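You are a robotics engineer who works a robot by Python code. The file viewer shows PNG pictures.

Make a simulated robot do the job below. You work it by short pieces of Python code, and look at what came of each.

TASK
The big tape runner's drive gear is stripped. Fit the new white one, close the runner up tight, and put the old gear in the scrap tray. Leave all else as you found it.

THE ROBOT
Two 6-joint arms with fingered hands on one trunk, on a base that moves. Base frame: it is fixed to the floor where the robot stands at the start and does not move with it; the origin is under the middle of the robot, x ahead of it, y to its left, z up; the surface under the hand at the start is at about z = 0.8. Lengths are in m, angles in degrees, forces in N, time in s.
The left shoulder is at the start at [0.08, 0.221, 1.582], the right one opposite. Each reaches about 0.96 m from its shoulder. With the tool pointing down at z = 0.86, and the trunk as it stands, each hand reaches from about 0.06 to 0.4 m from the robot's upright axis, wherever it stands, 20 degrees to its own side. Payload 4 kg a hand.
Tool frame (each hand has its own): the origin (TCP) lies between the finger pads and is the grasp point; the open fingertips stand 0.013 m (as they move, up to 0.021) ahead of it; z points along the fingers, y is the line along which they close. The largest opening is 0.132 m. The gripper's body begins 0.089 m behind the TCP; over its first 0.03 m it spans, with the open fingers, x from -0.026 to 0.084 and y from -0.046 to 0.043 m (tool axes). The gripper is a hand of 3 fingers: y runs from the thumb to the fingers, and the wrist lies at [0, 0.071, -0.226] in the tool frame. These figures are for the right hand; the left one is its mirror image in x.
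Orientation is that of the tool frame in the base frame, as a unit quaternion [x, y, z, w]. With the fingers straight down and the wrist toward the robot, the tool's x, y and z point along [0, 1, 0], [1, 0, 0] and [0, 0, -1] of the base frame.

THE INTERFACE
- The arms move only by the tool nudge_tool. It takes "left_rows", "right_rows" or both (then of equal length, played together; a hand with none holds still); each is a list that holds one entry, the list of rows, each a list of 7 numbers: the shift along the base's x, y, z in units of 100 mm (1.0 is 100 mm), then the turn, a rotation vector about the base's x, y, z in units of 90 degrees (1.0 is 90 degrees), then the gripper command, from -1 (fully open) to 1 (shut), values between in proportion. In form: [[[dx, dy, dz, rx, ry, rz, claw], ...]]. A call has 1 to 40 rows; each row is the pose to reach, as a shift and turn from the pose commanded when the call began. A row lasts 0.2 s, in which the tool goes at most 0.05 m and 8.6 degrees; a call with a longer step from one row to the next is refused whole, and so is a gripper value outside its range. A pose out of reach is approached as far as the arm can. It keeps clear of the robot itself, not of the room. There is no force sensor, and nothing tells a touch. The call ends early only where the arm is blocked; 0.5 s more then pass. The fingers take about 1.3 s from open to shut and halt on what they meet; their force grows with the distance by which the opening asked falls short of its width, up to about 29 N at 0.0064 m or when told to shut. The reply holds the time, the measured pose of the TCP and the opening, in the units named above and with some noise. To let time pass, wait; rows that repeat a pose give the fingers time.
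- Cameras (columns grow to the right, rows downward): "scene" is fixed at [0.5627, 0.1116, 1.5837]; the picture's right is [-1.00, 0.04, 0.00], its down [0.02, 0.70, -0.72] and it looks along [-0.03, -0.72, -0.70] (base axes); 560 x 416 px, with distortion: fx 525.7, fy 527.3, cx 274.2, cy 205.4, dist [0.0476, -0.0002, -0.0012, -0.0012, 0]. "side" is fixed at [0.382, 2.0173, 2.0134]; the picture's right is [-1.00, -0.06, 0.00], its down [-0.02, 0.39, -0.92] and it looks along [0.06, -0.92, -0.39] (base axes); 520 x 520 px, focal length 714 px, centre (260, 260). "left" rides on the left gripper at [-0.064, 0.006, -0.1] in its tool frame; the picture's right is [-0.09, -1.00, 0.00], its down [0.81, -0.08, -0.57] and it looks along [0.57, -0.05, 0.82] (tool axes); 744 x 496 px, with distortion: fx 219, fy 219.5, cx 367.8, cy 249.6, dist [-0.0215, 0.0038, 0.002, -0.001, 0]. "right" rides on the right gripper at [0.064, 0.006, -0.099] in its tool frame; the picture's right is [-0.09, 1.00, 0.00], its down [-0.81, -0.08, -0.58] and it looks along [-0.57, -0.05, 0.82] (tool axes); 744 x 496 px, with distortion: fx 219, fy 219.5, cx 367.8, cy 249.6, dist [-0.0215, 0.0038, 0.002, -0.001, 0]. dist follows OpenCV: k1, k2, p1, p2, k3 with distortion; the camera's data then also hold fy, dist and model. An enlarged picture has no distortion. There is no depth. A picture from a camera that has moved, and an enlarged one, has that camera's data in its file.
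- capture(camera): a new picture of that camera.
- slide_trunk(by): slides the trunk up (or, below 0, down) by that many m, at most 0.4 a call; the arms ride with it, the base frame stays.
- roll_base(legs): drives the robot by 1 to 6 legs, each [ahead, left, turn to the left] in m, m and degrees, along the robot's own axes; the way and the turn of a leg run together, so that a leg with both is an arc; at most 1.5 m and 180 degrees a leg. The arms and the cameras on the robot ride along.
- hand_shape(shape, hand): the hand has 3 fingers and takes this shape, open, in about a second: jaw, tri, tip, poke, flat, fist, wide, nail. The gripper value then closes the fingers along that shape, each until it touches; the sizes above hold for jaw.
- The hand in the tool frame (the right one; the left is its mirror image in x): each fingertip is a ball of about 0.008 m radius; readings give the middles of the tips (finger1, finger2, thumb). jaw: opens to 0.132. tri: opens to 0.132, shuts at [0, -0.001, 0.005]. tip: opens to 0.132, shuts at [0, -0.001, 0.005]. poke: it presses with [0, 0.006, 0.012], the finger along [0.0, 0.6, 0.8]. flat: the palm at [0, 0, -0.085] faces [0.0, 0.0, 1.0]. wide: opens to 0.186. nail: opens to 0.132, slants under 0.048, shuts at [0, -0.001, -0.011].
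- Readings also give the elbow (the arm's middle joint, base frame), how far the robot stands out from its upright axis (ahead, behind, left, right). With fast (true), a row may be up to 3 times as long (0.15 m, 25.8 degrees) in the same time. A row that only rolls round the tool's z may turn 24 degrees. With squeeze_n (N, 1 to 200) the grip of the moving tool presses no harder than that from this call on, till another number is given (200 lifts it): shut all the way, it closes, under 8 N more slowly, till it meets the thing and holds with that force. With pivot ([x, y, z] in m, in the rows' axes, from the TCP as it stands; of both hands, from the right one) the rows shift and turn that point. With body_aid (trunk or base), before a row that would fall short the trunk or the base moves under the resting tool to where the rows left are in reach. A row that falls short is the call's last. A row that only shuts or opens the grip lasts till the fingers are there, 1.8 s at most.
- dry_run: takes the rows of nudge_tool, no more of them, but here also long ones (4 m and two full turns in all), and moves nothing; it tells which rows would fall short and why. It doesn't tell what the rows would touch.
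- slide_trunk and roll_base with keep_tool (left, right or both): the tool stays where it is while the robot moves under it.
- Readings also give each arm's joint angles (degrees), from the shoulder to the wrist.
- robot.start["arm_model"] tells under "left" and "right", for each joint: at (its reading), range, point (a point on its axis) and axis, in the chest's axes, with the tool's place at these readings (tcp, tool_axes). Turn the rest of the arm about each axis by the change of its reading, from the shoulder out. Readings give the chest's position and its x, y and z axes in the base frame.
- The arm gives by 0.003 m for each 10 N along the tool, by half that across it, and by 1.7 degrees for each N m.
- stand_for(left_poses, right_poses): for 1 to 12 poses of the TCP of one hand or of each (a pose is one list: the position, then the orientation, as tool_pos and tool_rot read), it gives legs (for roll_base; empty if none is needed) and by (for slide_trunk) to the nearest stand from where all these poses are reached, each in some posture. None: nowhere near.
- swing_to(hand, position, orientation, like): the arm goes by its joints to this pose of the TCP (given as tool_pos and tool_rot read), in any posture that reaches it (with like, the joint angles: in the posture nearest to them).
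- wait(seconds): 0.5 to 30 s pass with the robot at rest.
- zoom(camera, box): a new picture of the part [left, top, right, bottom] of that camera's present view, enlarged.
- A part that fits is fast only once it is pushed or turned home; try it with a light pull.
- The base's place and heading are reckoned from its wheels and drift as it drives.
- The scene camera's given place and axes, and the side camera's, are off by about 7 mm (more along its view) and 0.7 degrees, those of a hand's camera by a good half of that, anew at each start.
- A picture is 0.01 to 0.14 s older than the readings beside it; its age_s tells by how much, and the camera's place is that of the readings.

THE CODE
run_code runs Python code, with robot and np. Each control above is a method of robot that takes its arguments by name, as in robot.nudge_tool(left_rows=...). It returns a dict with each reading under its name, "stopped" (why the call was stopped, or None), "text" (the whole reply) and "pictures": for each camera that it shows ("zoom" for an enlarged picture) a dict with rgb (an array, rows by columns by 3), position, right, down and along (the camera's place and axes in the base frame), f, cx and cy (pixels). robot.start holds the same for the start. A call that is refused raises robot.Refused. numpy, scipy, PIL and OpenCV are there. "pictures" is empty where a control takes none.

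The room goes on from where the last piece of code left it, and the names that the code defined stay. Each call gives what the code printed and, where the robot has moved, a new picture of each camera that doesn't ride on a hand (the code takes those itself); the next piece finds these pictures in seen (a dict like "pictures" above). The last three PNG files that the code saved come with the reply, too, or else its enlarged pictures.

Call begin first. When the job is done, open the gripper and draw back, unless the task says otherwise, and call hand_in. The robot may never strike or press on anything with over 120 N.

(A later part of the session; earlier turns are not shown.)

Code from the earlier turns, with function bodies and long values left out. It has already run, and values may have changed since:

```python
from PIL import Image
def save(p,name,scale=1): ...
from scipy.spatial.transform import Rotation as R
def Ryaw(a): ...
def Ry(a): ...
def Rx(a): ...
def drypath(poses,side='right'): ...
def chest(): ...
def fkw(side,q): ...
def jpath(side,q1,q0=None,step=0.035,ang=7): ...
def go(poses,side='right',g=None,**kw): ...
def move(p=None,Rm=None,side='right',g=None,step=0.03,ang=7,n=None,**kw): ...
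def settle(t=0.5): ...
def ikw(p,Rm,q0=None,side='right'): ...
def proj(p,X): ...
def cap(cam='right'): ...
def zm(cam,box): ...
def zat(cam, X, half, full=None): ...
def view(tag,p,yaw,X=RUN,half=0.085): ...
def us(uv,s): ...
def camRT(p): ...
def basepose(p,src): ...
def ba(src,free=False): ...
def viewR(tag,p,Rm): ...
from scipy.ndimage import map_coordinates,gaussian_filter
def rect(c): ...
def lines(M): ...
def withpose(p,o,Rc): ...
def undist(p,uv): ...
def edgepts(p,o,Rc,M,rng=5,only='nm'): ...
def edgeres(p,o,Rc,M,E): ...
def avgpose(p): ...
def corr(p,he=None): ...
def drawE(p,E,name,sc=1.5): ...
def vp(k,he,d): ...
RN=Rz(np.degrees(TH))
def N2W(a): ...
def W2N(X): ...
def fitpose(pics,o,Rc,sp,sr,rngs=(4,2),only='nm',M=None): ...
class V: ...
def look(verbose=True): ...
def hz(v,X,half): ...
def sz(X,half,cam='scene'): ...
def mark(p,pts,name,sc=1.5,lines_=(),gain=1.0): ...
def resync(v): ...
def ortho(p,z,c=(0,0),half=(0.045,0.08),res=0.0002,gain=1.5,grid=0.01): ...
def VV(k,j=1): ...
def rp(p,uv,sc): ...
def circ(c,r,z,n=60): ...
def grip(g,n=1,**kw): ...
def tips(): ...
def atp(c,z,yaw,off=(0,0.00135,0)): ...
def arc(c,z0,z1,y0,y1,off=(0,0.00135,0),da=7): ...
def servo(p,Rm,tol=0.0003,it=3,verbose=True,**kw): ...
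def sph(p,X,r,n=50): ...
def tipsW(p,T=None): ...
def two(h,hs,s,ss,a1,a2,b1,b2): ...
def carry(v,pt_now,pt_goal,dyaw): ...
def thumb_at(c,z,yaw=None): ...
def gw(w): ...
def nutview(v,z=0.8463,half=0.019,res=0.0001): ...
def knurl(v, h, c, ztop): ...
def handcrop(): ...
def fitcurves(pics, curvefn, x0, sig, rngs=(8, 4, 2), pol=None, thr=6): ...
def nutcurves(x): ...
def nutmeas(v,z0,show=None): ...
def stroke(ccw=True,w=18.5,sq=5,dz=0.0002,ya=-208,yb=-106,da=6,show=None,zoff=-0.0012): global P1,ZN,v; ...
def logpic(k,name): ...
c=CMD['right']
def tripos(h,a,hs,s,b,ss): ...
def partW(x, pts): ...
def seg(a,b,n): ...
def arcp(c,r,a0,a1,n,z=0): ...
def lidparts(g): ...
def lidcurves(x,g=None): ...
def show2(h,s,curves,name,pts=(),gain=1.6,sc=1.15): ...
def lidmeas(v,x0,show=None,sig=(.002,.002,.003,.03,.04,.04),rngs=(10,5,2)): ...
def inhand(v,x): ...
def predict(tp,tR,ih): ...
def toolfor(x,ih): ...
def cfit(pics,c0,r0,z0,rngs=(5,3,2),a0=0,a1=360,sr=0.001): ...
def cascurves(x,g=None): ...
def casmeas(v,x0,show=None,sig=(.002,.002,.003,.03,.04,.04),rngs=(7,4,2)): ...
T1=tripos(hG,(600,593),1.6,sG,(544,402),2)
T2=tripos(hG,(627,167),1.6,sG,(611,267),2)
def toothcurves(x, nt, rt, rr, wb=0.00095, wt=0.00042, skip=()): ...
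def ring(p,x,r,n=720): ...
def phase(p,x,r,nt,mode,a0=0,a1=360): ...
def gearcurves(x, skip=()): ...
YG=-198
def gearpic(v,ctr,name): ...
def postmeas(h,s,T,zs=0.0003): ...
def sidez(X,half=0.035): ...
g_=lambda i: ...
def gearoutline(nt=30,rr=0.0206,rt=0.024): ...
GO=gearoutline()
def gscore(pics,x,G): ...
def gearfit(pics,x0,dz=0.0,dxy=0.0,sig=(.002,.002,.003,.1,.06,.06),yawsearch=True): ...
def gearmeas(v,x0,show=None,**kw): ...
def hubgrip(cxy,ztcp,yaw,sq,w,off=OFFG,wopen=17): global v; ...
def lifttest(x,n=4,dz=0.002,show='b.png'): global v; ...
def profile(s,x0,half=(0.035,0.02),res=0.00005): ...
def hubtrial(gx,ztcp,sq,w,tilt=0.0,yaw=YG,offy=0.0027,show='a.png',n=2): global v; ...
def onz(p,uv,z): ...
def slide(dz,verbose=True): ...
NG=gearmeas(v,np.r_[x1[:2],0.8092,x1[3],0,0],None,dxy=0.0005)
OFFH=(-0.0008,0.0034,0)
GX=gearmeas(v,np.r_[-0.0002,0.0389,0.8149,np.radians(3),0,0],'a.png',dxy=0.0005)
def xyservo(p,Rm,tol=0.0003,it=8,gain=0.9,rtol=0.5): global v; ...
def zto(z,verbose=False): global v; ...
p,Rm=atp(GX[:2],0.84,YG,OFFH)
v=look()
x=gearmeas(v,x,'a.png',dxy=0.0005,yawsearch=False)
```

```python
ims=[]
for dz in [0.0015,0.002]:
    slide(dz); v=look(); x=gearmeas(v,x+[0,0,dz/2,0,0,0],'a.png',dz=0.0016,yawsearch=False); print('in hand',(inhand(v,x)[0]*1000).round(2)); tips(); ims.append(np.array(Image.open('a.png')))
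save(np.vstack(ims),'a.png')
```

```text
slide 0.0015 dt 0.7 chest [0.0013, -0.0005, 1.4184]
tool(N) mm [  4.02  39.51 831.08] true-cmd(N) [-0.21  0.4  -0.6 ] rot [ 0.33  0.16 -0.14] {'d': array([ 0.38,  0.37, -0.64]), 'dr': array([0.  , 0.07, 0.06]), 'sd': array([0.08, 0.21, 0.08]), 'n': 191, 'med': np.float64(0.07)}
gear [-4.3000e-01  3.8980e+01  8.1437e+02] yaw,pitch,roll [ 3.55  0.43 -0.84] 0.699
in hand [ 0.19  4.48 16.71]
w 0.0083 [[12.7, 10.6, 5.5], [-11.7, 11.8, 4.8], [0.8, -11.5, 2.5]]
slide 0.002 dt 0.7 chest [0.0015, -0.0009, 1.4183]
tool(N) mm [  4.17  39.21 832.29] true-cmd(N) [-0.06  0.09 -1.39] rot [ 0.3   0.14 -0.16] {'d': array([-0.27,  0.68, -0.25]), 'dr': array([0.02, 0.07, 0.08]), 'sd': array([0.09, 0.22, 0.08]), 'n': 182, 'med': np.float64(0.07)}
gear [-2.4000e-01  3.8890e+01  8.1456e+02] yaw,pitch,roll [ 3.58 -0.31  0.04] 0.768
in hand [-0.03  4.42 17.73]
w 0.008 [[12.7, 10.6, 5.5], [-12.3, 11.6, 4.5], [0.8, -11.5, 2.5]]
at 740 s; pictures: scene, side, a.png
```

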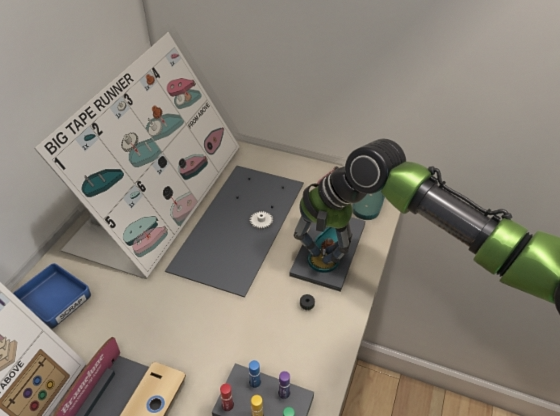

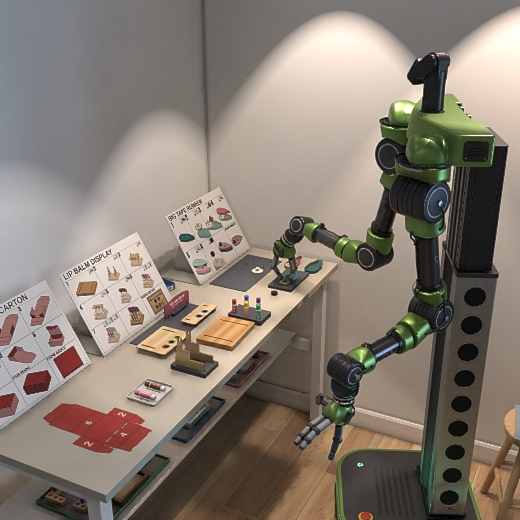

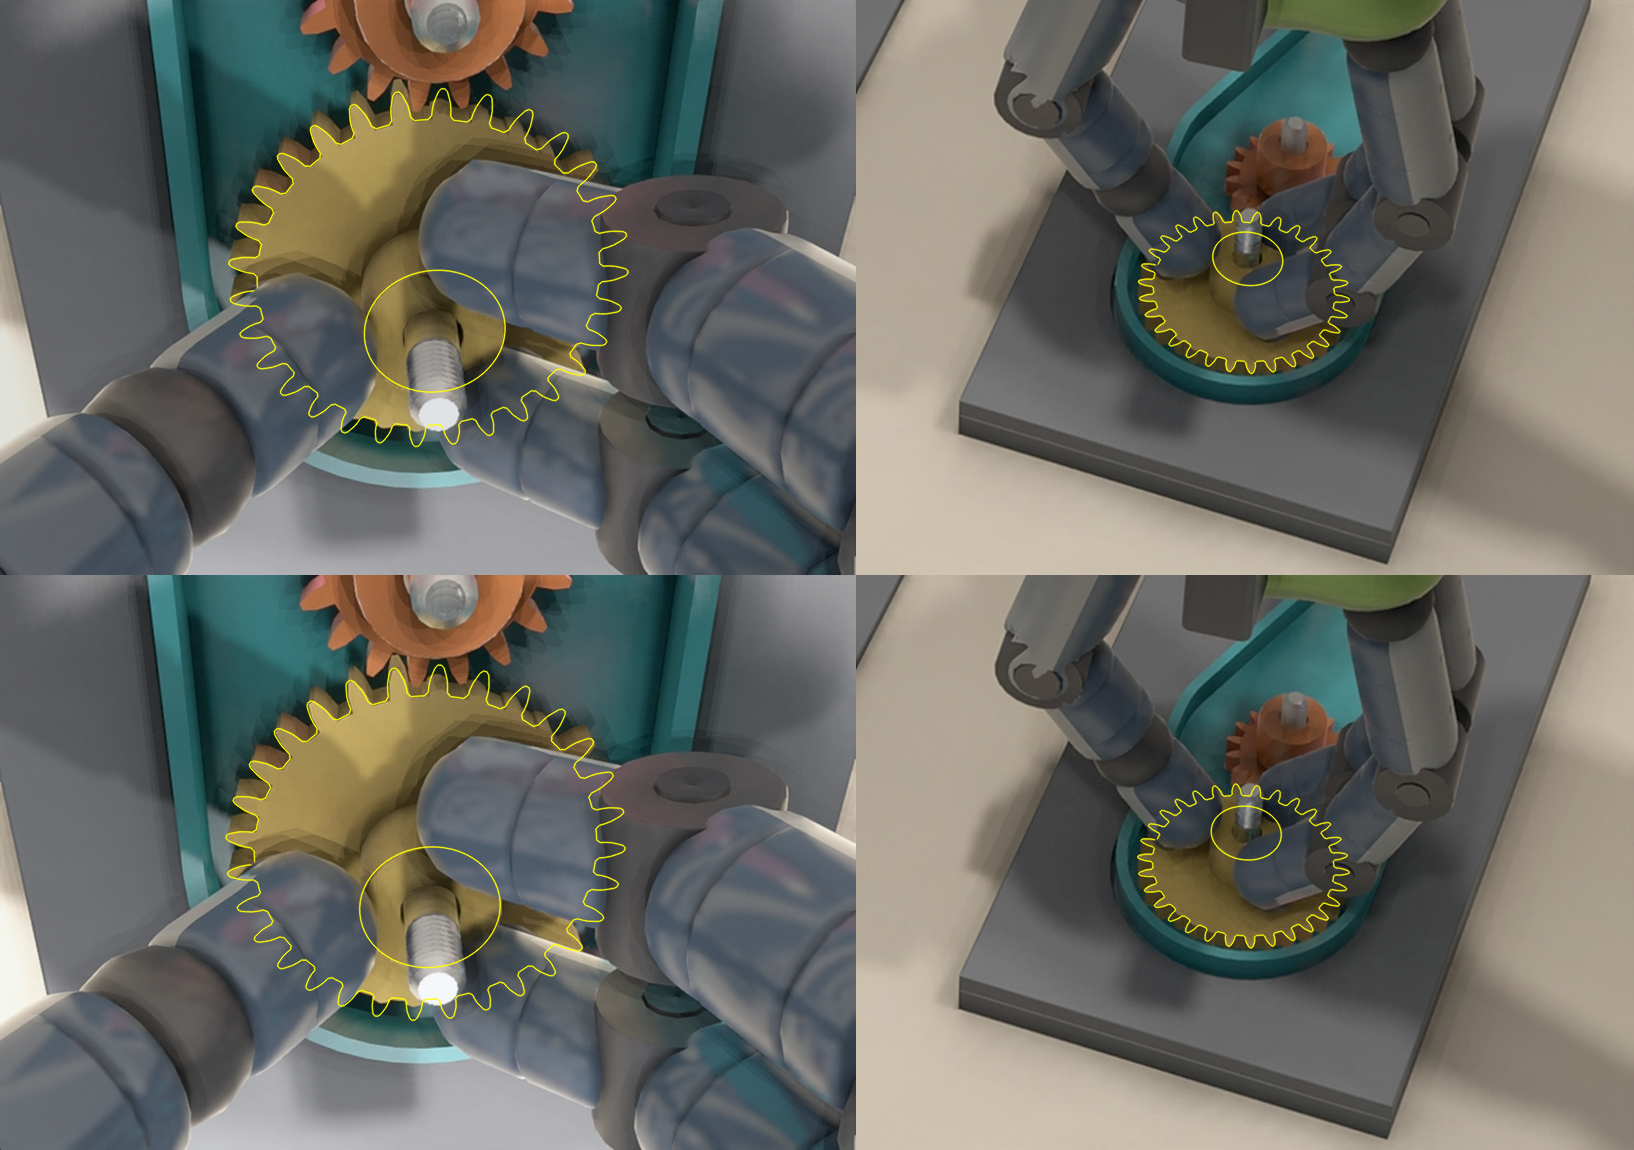

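```python
def gm(x,show=None,**kw):
    x=gearmeas(v,x,show,**kw); print('    in hand',(inhand(v,x)[0]*1000).round(2),end=' '); tips(); return x
def pose_hub(gx,z,tilt,off,yaw=YG):
    Rm=Ryaw(yaw)@Rx(tilt); return N2W([gx[0],gx[1],z-0.005])-Rm@np.array([off[0],off[1],0.005]),Rm
grip(gw(20),3); slide(0.004,False); 
G0=np.r_[-0.0003,0.0395,0.8149,x[3],0,0]
p,Rm=pose_hub(G0,0.836,-3.5,(0,0.0038))
resync(look(False)); move(p,Rm); settle(); xyservo(p,Rm,tol=0.0004,it=6)
zto(0.8293); x=gm(x*[1,1,0,1,0,0]+[0,0,0.8148,0,0,0],yawsearch=False)
grip(gw(14),2,squeeze_n=4); grip(gw(10.5),2); v=look(); x=gm(x,yawsearch=False)
grip(gw(7),2); settle(); v=look(); x=gm(x,'a.png',dxy=0.0005,yawsearch=False)
slide(0.005); v=look(); x=gm(x+[0,0,0.002,0,0,0],'b.png',dz=0.0028,yawsearch=False)
```

```text
xyservo err [ 0.45 -0.16  0.42] rot [-0.22  0.07  0.14] it 6
tool(N) mm [  3.99  40.42 830.21] true-cmd(N) [-0.52 -0.33  1.33] rot [-0.31  0.01  0.13] {'d': array([-0.4 ,  0.27,  0.55]), 'dr': array([0.  , 0.06, 0.02]), 'sd': array([0.09, 0.21, 0.08]), 'n': 168, 'med': np.float64(0.05)}
gear [-2.0000e-02  3.9040e+01  8.1478e+02] yaw,pitch,roll [ 3.03  0.04 -0.92] 0.753
    in hand [ 0.92  3.17 15.66] w 0.0201 [[13.1, 18.2, 4.8], [-12.9, 17.1, 5.9], [0.1, -18.9, 3.8]]
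tool(N) mm [  3.94  40.4  830.05] true-cmd(N) [-0.57 -0.35  1.17] rot [-0.31  0.    0.14] {'d': array([-0.36,  0.28,  0.45]), 'dr': array([-0.  ,  0.05,  0.02]), 'sd': array([0.09, 0.21, 0.07]), 'n': 171, 'med': np.float64(0.05)}
gear [4.5000e-01 3.9370e+01 8.1455e+02] yaw,pitch,roll [ 2.37 -0.11  0.06] 0.673
    in hand [ 0.61  2.61 15.7 ] w 0.0095 [[12.0, 12.8, 6.2], [-12.2, 13.2, 6.3], [-0.3, -13.7, 3.5]]
tool(N) mm [  3.93  40.25 829.77] true-cmd(N) [-0.58 -0.5   0.89] rot [-0.24  0.06  0.14] {'d': array([-0.38,  0.2 ,  0.71]), 'dr': array([-0.02,  0.01,  0.03]), 'sd': array([0.09, 0.21, 0.07]), 'n': 165, 'med': np.float64(0.06)}
gear [2.6000e-01 3.9620e+01 8.1532e+02] yaw,pitch,roll [ 1.67 -0.3  -0.89] 0.688
    in hand [ 0.22  2.8  14.66] w 0.0101 [[13.0, 11.4, 4.7], [-12.1, 10.6, 5.7], [-0.2, -12.1, 2.9]]
slide 0.005 dt 0.7 chest [0.0022, -0.0012, 1.4233]
tool(N) mm [  4.73  40.47 834.92] true-cmd(N) [ 0.22 -0.28  1.04] rot [-0.35 -0.03  0.1 ] {'d': array([-0.61, -0.3 ,  0.  ]), 'dr': array([-0.  ,  0.  ,  0.01]), 'sd': array([0.09, 0.22, 0.07]), 'n': 177, 'med': np.float64(0.05)}
gear [  0.92  39.64 820.7 ] yaw,pitch,roll [ 1.13 -0.12 -0.48] 0.601
    in hand [ 0.39  2.99 14.44] w 0.01 [[13.0, 11.4, 4.7], [-12.1, 10.6, 5.7], [-0.2, -12.1, 2.9]]
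at 755 s; pictures: scene, side, a.png, b.png
```

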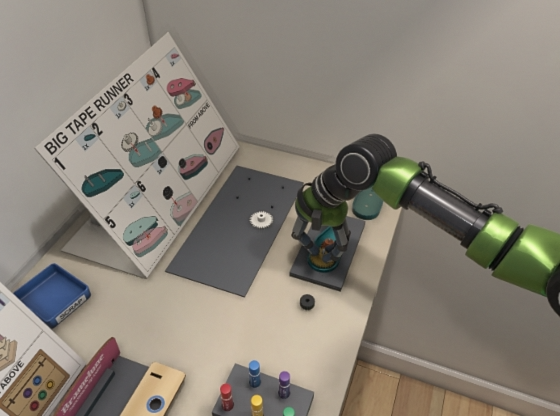

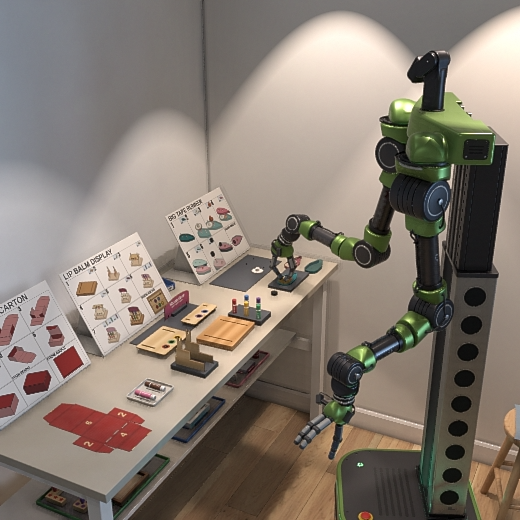

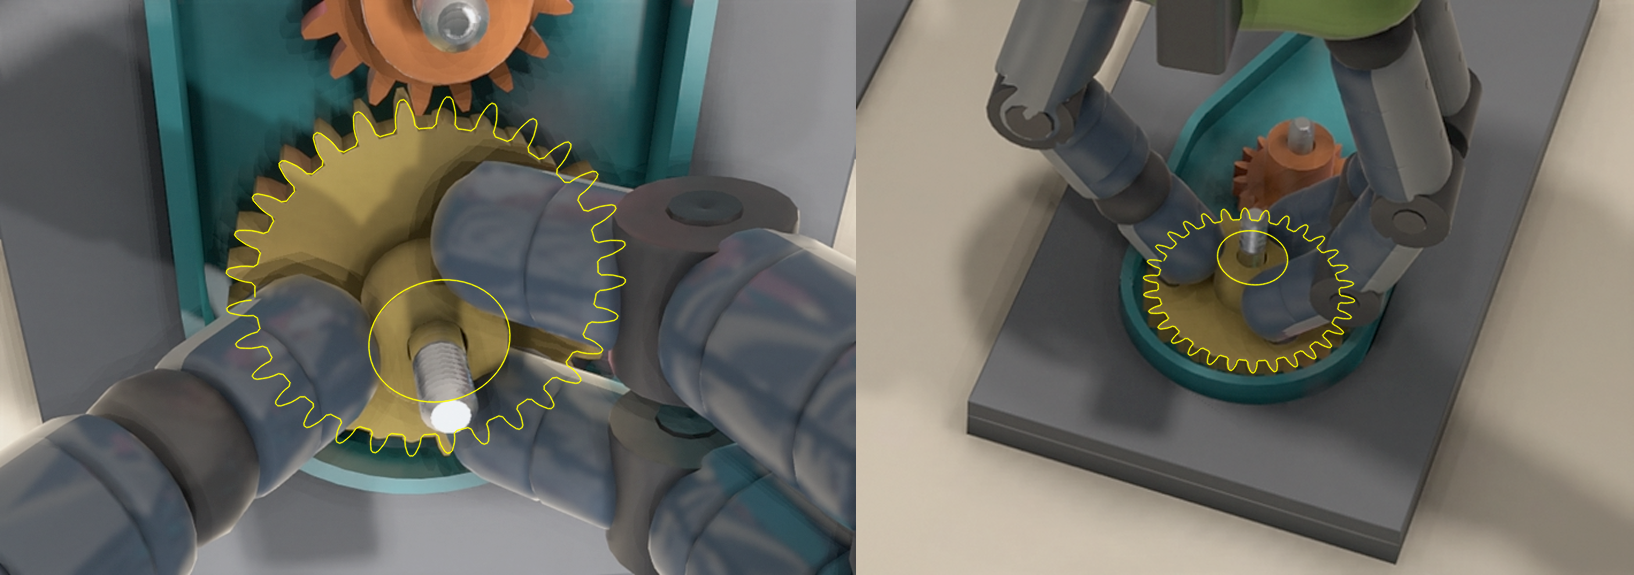

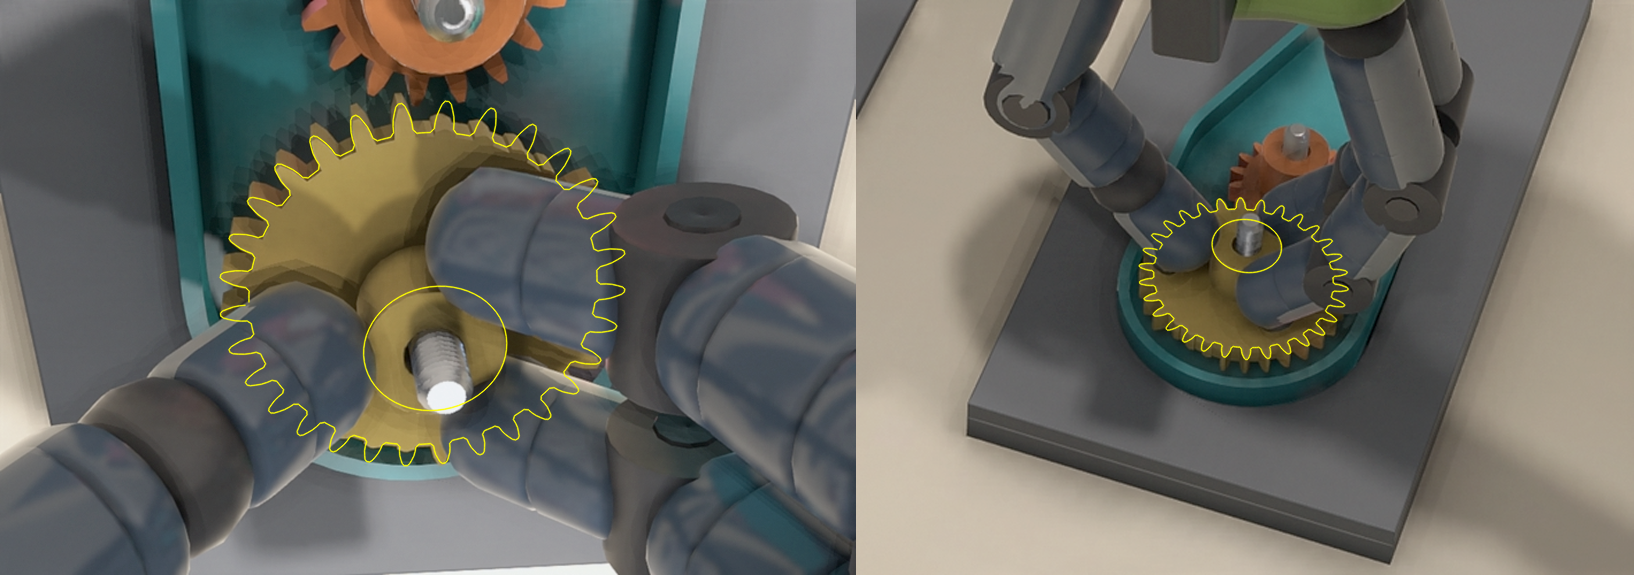

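```python
ims=[]
for dz in [0.006,0.008]:
    slide(dz); v=look(); x=gm(x+[0,0,dz,0,0,0],'a.png',dz=0.0012,yawsearch=False); ims.append(np.array(Image.open('a.png')))
save(np.vstack(ims),'a.png')
```

```text
slide 0.006 dt 0.8 chest [0.001, 0.0004, 1.4271]
tool(N) mm [  4.44  40.06 840.61] true-cmd(N) [-0.07 -0.69  0.73] rot [-0.17  0.11  0.16] {'d': array([ 0.28,  0.75, -0.2 ]), 'dr': array([ 0.02, -0.04,  0.03]), 'sd': array([0.09, 0.22, 0.08]), 'n': 178, 'med': np.float64(0.08)}
gear [5.7000e-01 3.9390e+01 8.2553e+02] yaw,pitch,roll [ 1.22 -0.63 -1.3 ] 0.538
    in hand [ 0.26  2.95 15.3 ] w 0.01 [[13.0, 11.4, 4.7], [-12.1, 10.6, 5.7], [-0.2, -12.1, 2.9]]
slide 0.008 dt 0.9 chest [0.0024, -0.0011, 1.4351]
tool(N) mm [  4.39  40.76 848.5 ] true-cmd(N) [-0.12  0.02  0.62] rot [-0.24  0.08  0.15] {'d': array([-0.36,  0.01, -0.07]), 'dr': array([-0.01, -0.03, -0.  ]), 'sd': array([0.1 , 0.23, 0.09]), 'n': 173, 'med': np.float64(0.05)}
gear [6.2000e-01 3.9720e+01 8.3385e+02] yaw,pitch,roll [ 1.1  -2.28 -0.57] 0.492
    in hand [ 0.64  2.92 14.87] w 0.01 [[13.0, 11.4, 4.7], [-12.1, 10.6, 5.7], [-0.2, -12.1, 2.9]]
at 757 s; pictures: scene, side, a.png
```

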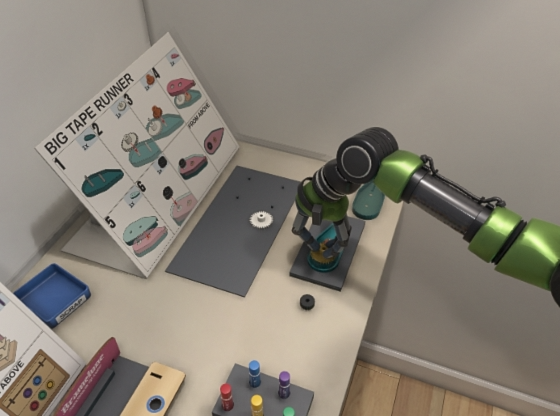

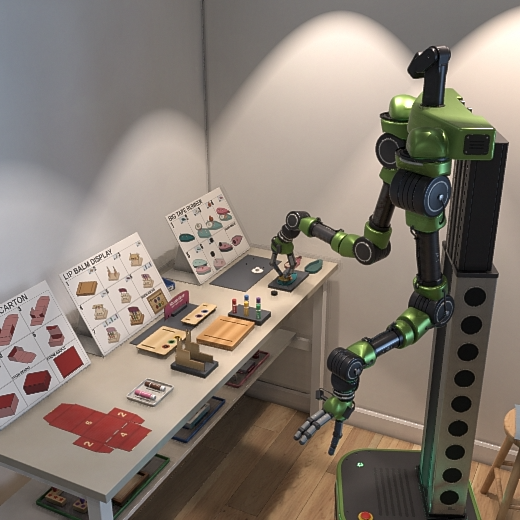

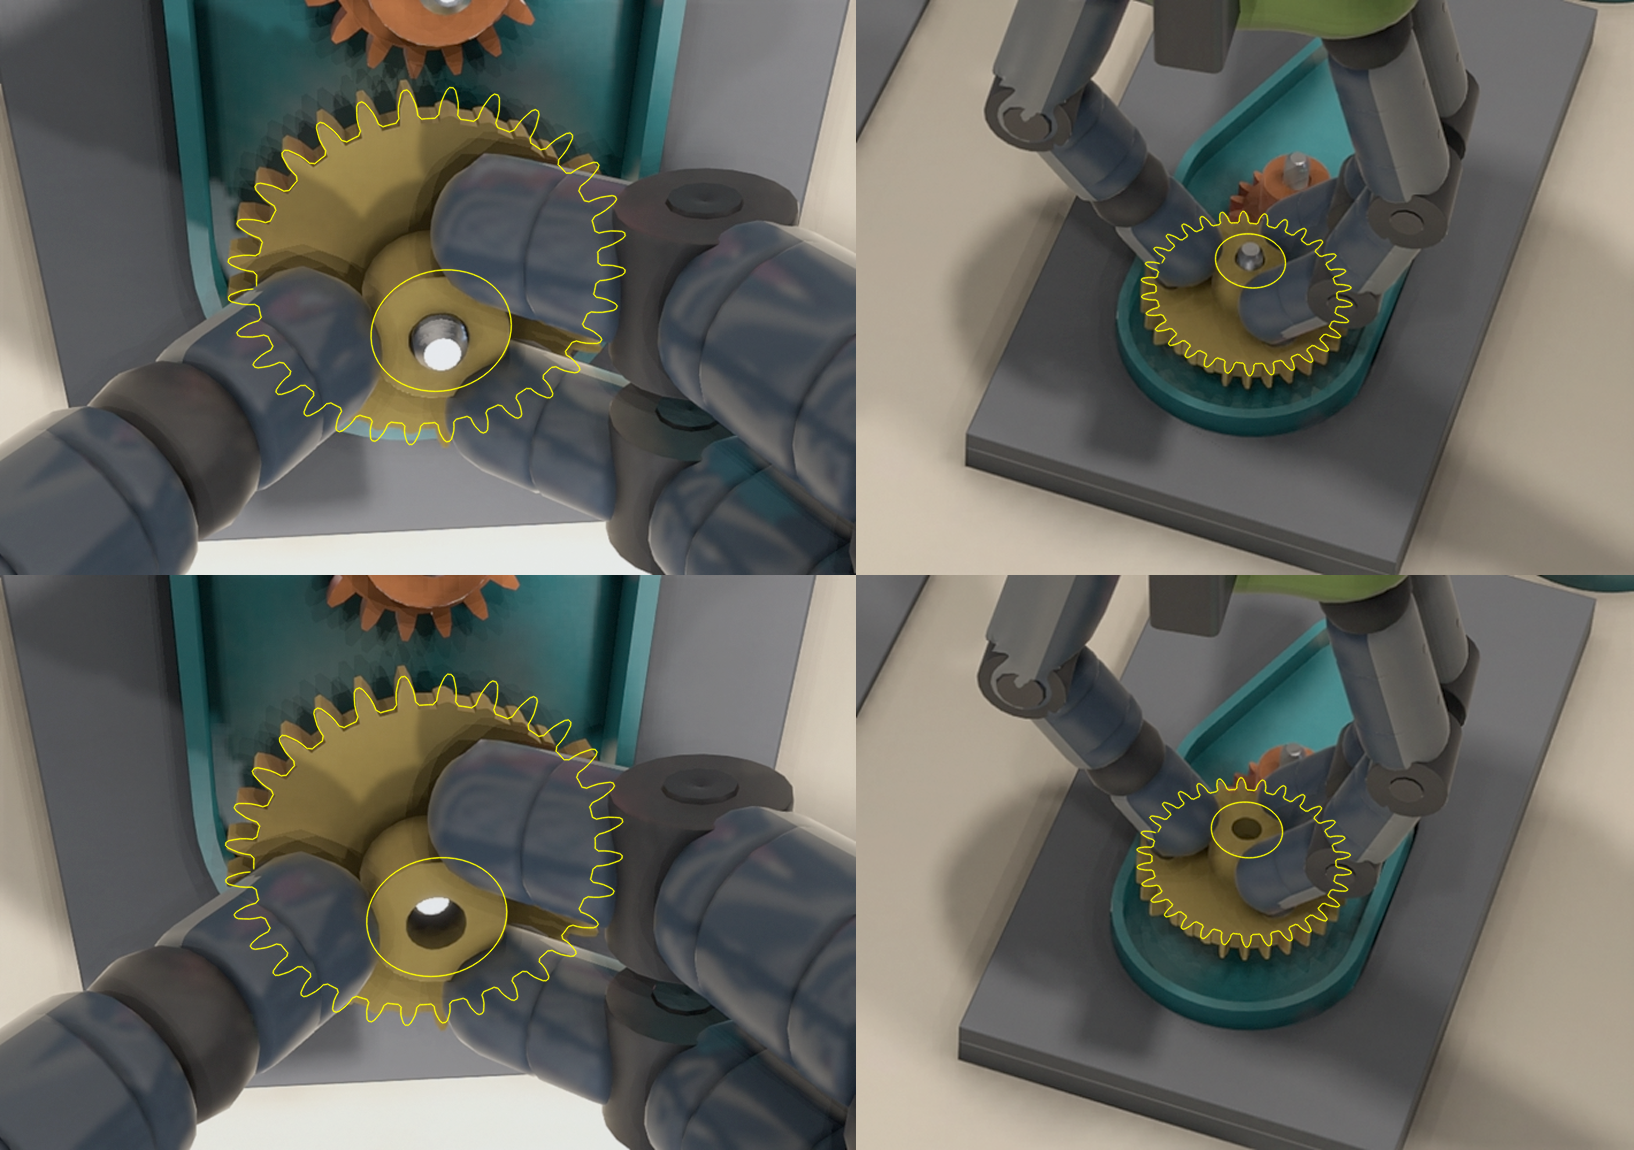

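```python
slide(0.010); slide(0.014); v=look(); x=gm(x+[0,0,0.024,0,0,0],'a.png',dz=0.0012,yawsearch=False)
IH=inhand(v,x); resync(v)
```

```text
slide 0.01 dt 0.8 chest [0.0006, -0.002, 1.4456]
slide 0.014 dt 0.8 chest [0.0012, -0.0014, 1.4592]
tool(N) mm [  3.86  40.24 872.8 ] true-cmd(N) [-0.65 -0.51  0.91] rot [-0.17  0.04  0.14] {'d': array([-0.54,  0.2 ,  0.19]), 'dr': array([-0.01, -0.01,  0.  ]), 'sd': array([0.14, 0.29, 0.11]), 'n': 187, 'med': np.float64(0.05)}
gear [2.1000e-01 3.9580e+01 8.5715e+02] yaw,pitch,roll [ 0.47 -2.31 -1.71] 0.255
    in hand [ 0.28  2.72 15.84] w 0.01 [[13.0, 11.4, 4.7], [-12.1, 10.6, 5.7], [-0.2, -12.1, 2.9]]
at 758 s; pictures: scene, side, a.png
```

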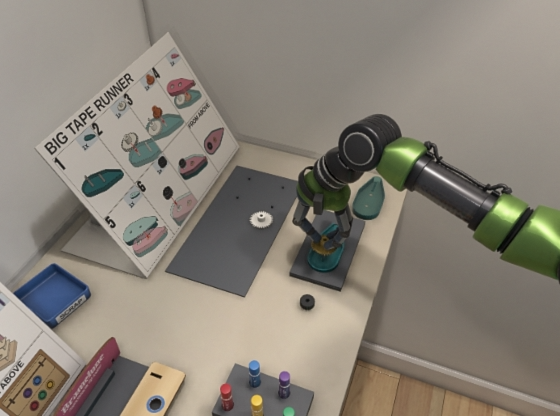

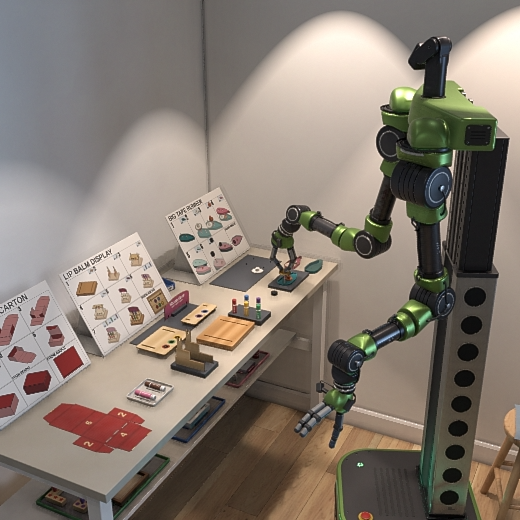

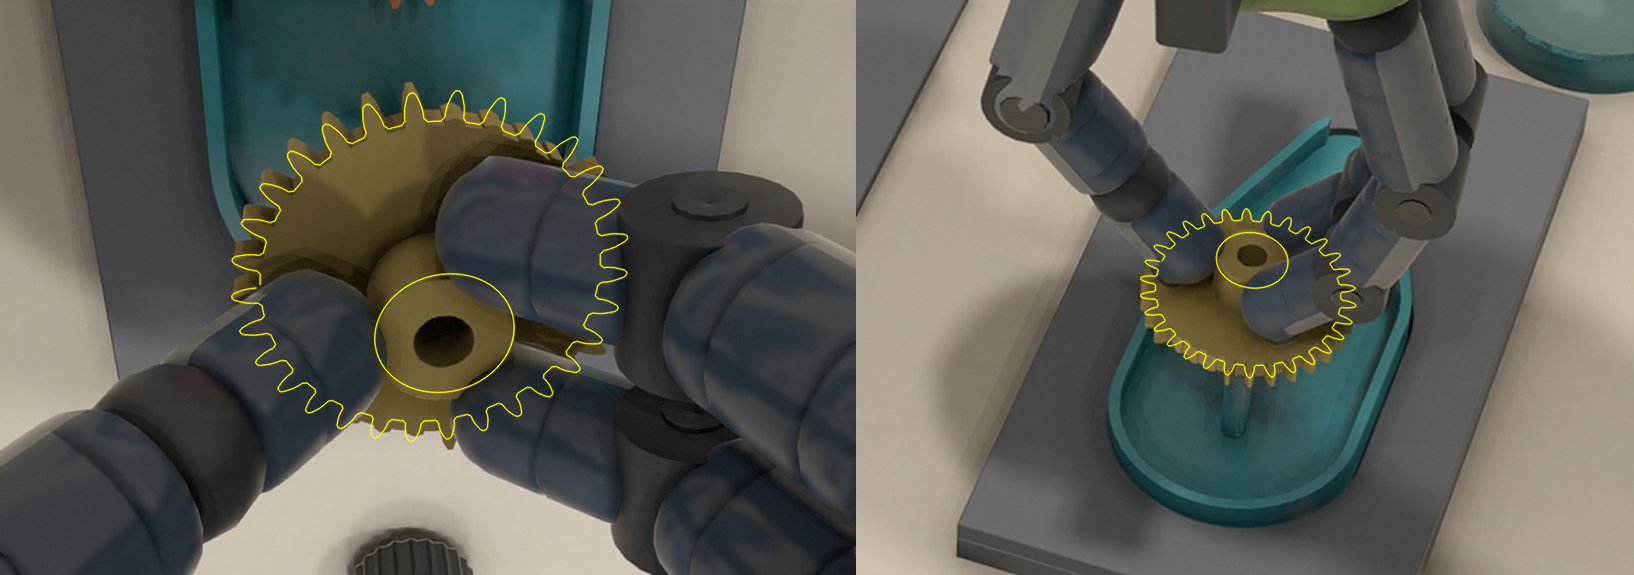

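```python
move(c['p']+RN@np.array([0.155,0.055,0]),step=0.010); settle(); v=look()
zto(0.832); 
x=gm(predict(v.tp,v.tR,(IH[0]*[1,1,0]+[0,0,0.0147],IH[1])),None,dz=0.0012,yawsearch=False)
slide(0.8093-x[2]); v=look()
grip(gw(22),3); slide(0.03); v=look(); resync(v)
OG=gm(np.r_[x[:2],0.8092,x[3],0,0],'a.png',dxy=0.001)
```

```text
tool(N) mm [159.68  94.54 872.2 ] true-cmd(N) [ 0.82 -0.7  -0.59] rot [-0.05 -0.03 -0.02] {'d': array([-0.66, -0.35, -0.94]), 'dr': array([-0.07, -0.04,  0.03]), 'sd': array([0.15, 0.21, 0.07]), 'n': 179, 'med': np.float64(0.09)}
tool(N) mm [159.34  94.24 832.04] true-cmd(N) [ 0.48 -1.   -0.56] rot [-0.06 -0.01 -0.02] {'d': array([ 0.5 , -0.34,  0.31]), 'dr': array([-0.06, -0.05,  0.02]), 'sd': array([0.15, 0.21, 0.05]), 'n': 158, 'med': np.float64(0.09)}
gear [155.68  93.74 816.41] yaw,pitch,roll [-0.33 -0.25 -1.22] 0.612
    in hand [ 0.1   2.71 15.82] w 0.0063 [[12.1, 10.9, 6.6], [-12.1, 10.6, 5.7], [0.3, -11.8, 3.9]]
slide -0.0071143806952056465 dt 0.8 chest [0.0039, -0.0003, 1.4175]
tool(N) mm [159.74  94.25 824.87] true-cmd(N) [ 0.88 -0.99 -0.61] rot [-0.05  0.1   0.  ] {'d': array([ 0.47, -0.13, -0.18]), 'dr': array([-0.03,  0.02,  0.04]), 'sd': array([0.16, 0.21, 0.05]), 'n': 157, 'med': np.float64(0.1)}
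slide 0.03 dt 1.2 chest [0.0034, -0.001, 1.4431]
tool(N) mm [160.04  95.15 855.05] true-cmd(N) [ 1.17 -0.09 -0.43] rot [-0.05 -0.04  0.01] {'d': array([ 0.52, -0.64,  0.1 ]), 'dr': array([-0.08, -0.07, -0.01]), 'sd': array([0.14, 0.19, 0.06]), 'n': 177, 'med': np.float64(0.09)}
gear [157.09  93.96 808.91] yaw,pitch,roll [ 0.58 -0.1  -0.44] 1.483
    in hand [ 0.73  0.2  46.24] w 0.0211 [[12.1, 19.3, 6.2], [-12.3, 18.8, 5.8], [-0.7, -19.7, 4.0]]
at 767 s; pictures: scene, side, a.png
```

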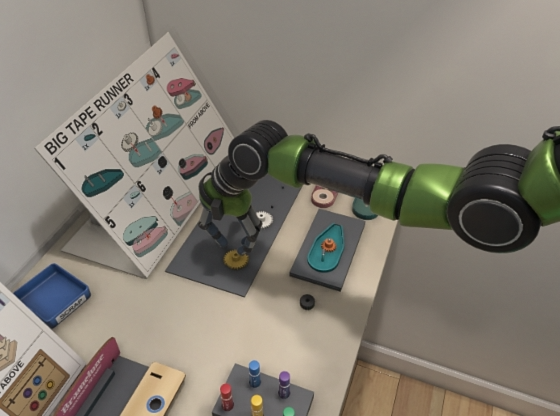

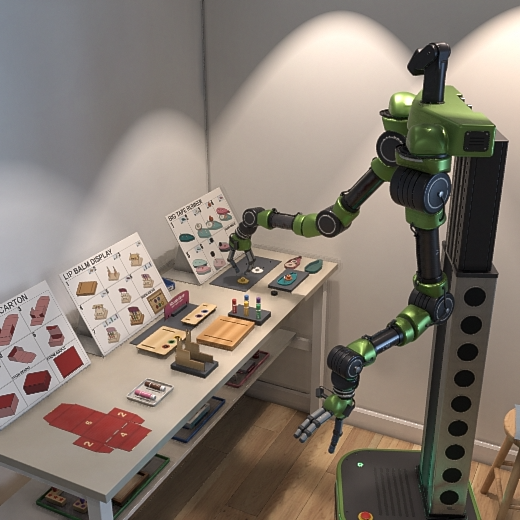

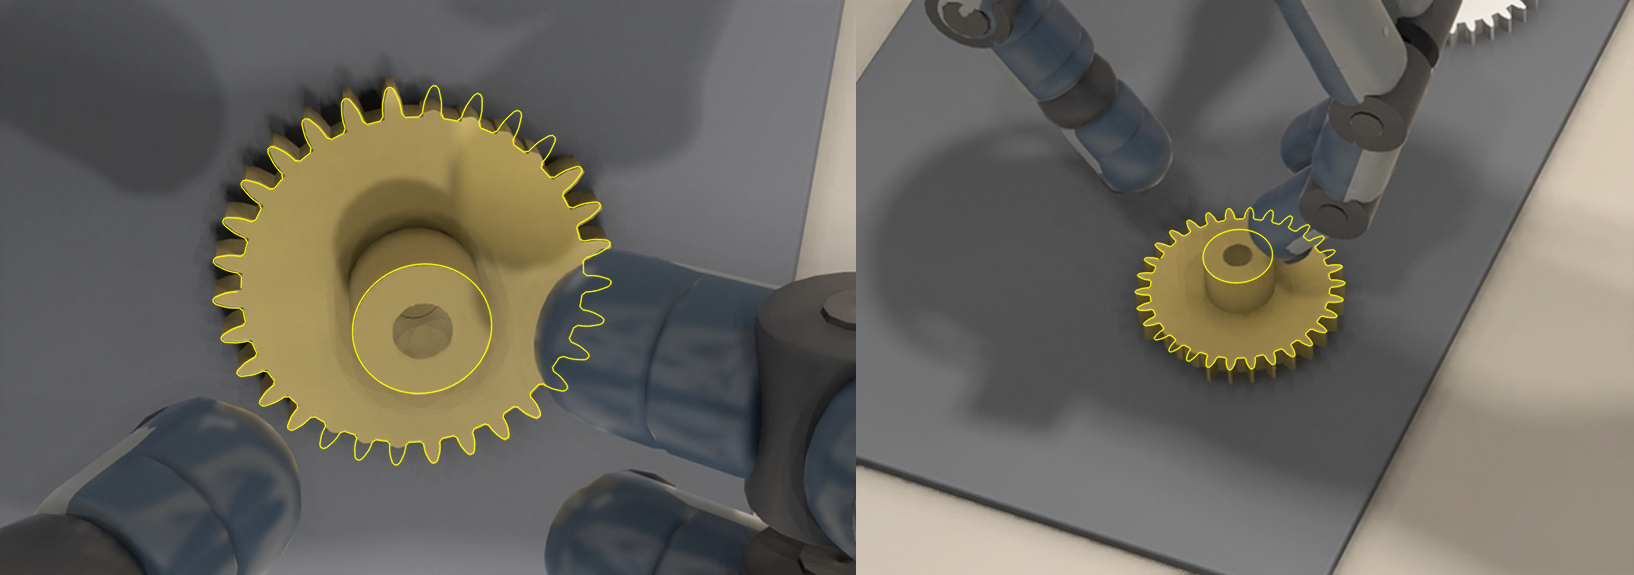

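```python
print(T1,T2,GO.shape)
move(c['p']+[0,0,0.02],step=0.01)
move(*pose_hub((0.0,0.028),0.875,0,(0,0.003)),step=0.02); move(c['p']+[0,0,-0.008],step=0.004); settle(); v=look()
ctr=N2W([0,0.022,0.822]); h=hz(v,ctr,0.045); s=sz(ctr,0.04)
t1,i1=postmeas(h,s,np.array([0.0005,0.0397,0.8408])); t2,i2=postmeas(h,s,np.array([0.0,0.0032,0.8339])); print(t1*1000,t2*1000,i1,i2)
show2(h,s,[N2W(arcp(t1[:2],0.0021,0,360,40,t1[2])),N2W(arcp(t2[:2],0.0021,0,360,40,t2[2])),N2W(arcp(t2[:2],0.015,0,360,80,0.815))],'a.png',gain=1.3)
```

```text
[-0.00095391  0.04069065  0.84055324] [-0.00116104  0.00422871  0.83395252] (480, 3)
tool(N) mm [  1.34  28.32 867.  ] true-cmd(N) [-1.65  0.05 -0.  ] rot [ 0.16  0.19 -0.13] {'d': array([-0.21,  0.22, -0.57]), 'dr': array([ 0.02, -0.08,  0.02]), 'sd': array([0.1 , 0.24, 0.12]), 'n': 213, 'med': np.float64(0.06)}
[5.63976232e-01 3.98431273e+01 8.41032969e+02] [-8.65267917e-02  3.67448109e+00  8.34202678e+02] {'n': 75, 'inl': 71, 'med': np.float64(0.42)} {'n': 74, 'inl': 48, 'med': np.float64(0.47)}
at 772 s; pictures: scene, side, a.png
```

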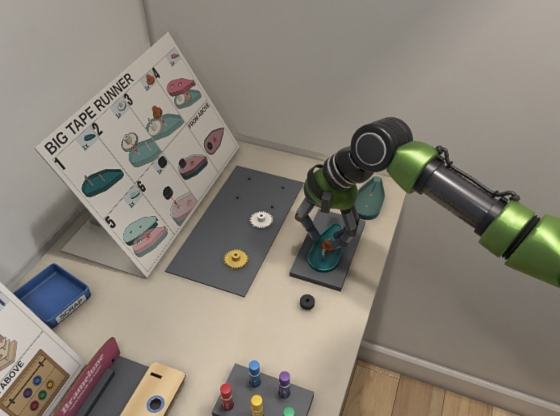

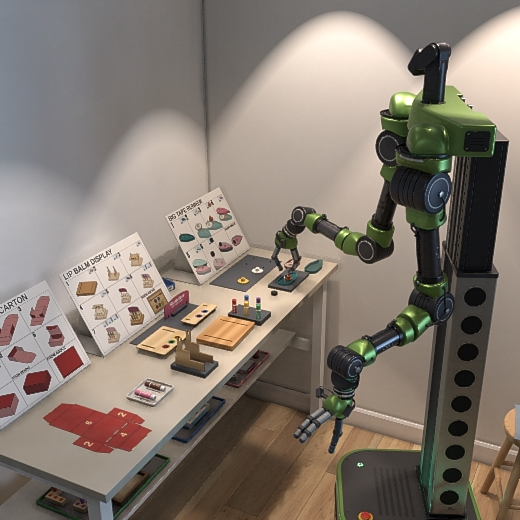

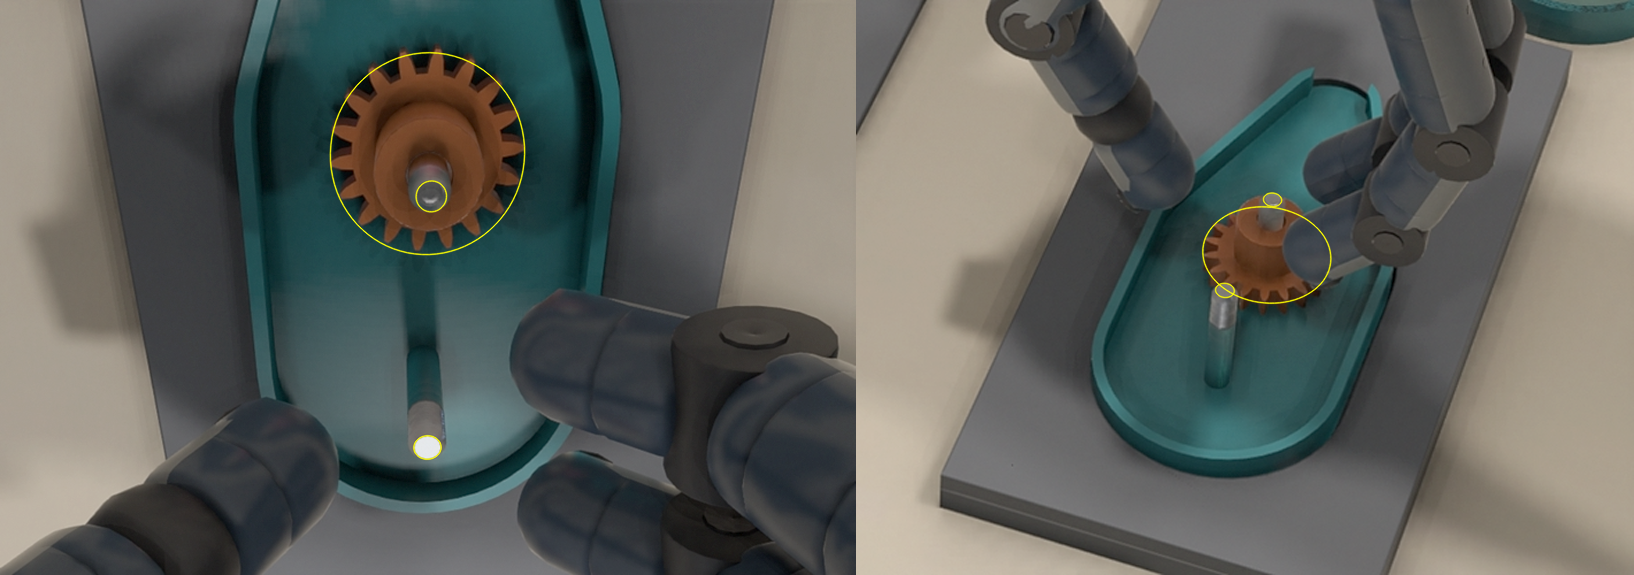

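```python
T1,T2=t1,t2
def orangemeas(v,show='a.png',c0=None):
    c0=T2[:2] if c0 is None else c0
    h=hz(v,N2W([c0[0],c0[1],0.815]),0.02)
    # outline of 18-tooth gear
    def outl(n=18,rr=0.0117,rt=0.0150):
        P=[]
        for k in range(n):
            a=k*360/n
            for da,r_ in [(-5.6,rr),(-4.9,0.0133),(-1.9,rt),(1.9,rt),(4.9,0.0133),(5.6,rr)]:
                P.append([r_*np.cos(np.radians(a+da)),r_*np.sin(np.radians(a+da)),0])
        P=np.array(P+P[:1]); Q=np.concatenate([np.linspace(P[i],P[i+1],3,endpoint=False) for i in range(len(P)-1)]); return Q
    O=outl(); t=np.roll(O,-1,0)-np.roll(O,1,0); Nn=np.c_[t[:,1],-t[:,0],0*t[:,0]]; Nn/=np.linalg.norm(Nn,axis=1)[:,None]
    im=h['rgb'].astype(float); g=gaussian_filter(np.log(im[...,0]+10)-0.5*np.log(im[...,2]+10),0.8)
    def sc(x):
        xx=np.r_[x[0],x[1],0.815,x[2],0,0]; a=proj(h,partW(xx,O-Nn*0.0003)); b=proj(h,partW(xx,O+Nn*0.0003))
        return np.tanh((map_coordinates(g,[a[:,1],a[:,0]],order=1,mode='nearest')-map_coordinates(g,[b[:,1],b[:,0]],order=1,mode='nearest'))/0.2).mean()
    best=max(((sc([c0[0]+a,c0[1]+b,np.radians(y)]),a,b,y) for a in np.arange(-.001,.0011,.00025) for b in np.arange(-.001,.0011,.00025) for y in np.arange(-10,10,0.5)))
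    xx=np.r_[c0[0]+best[1],c0[1]+best[2],0.815,np.radians(best[3]),0,0]
    print('orange',(xx[:2]*1000).round(2),'yaw',best[3],'score',round(best[0],2))
    if show: mark(h,[],show,1.3,[partW(xx,O),N2W(np.array([[xx[0],xx[1],0.815],[T1[0],T1[1],0.815]]))],gain=1.4)
    return xx
ORG=orangemeas(v)
```

```text
orange [-0.09  3.17] yaw 4.0 score 0.99
at 772 s; pictures: a.png
```

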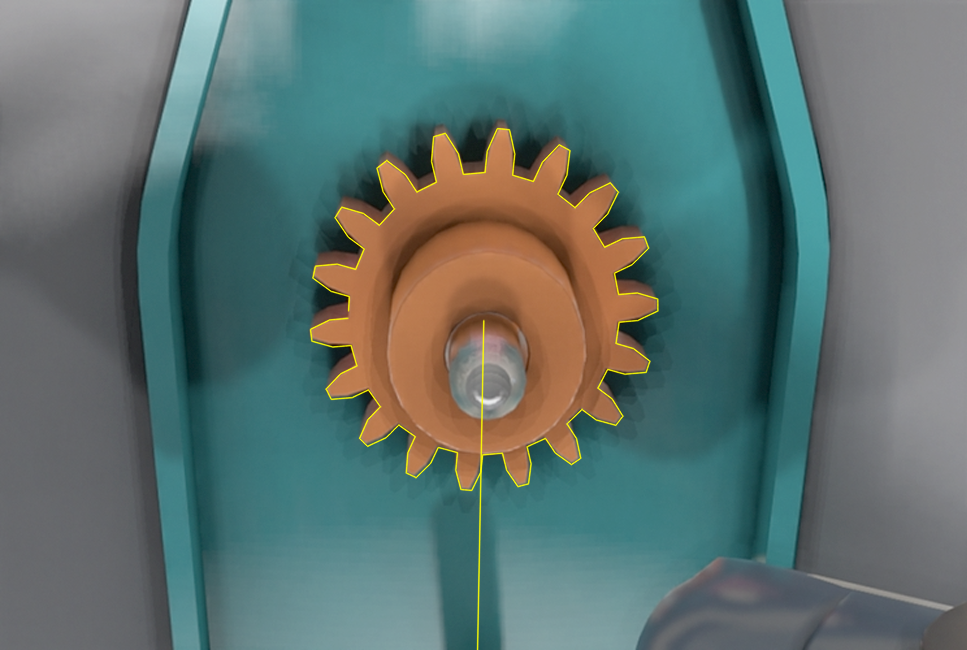

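```python
YAWG=np.radians(2.0)
move(c['p']+[0,0,0.01],step=0.01)
p,Rm=pose_hub(NG,0.86,-3.0,(0,0.003),yaw=YG+2.5)
move(p+[0,0,0.012],Rm,step=0.02); move(p,Rm,step=0.006); settle(); v=look()
NG=gm(NG,'a.png',dxy=0.001)
```

```text
tool(N) mm [154.21 -18.54 859.43] true-cmd(N) [ 0.    0.32 -0.41] rot [ 0.16 -0.11  0.03] {'d': array([ 0.04, -0.41, -0.09]), 'dr': array([-0.08, -0.08, -0.03]), 'sd': array([0.14, 0.18, 0.07]), 'n': 256, 'med': np.float64(0.08)}
gear [150.99 -19.44 809.09] yaw,pitch,roll [ 4.64 -0.32 -0.16] 1.789
    in hand [ 0.59  0.8  50.44] w 0.0211 [[12.1, 19.3, 6.2], [-12.3, 18.8, 5.8], [0.1, -20.3, 3.9]]
at 776 s; pictures: scene, side, a.png
```

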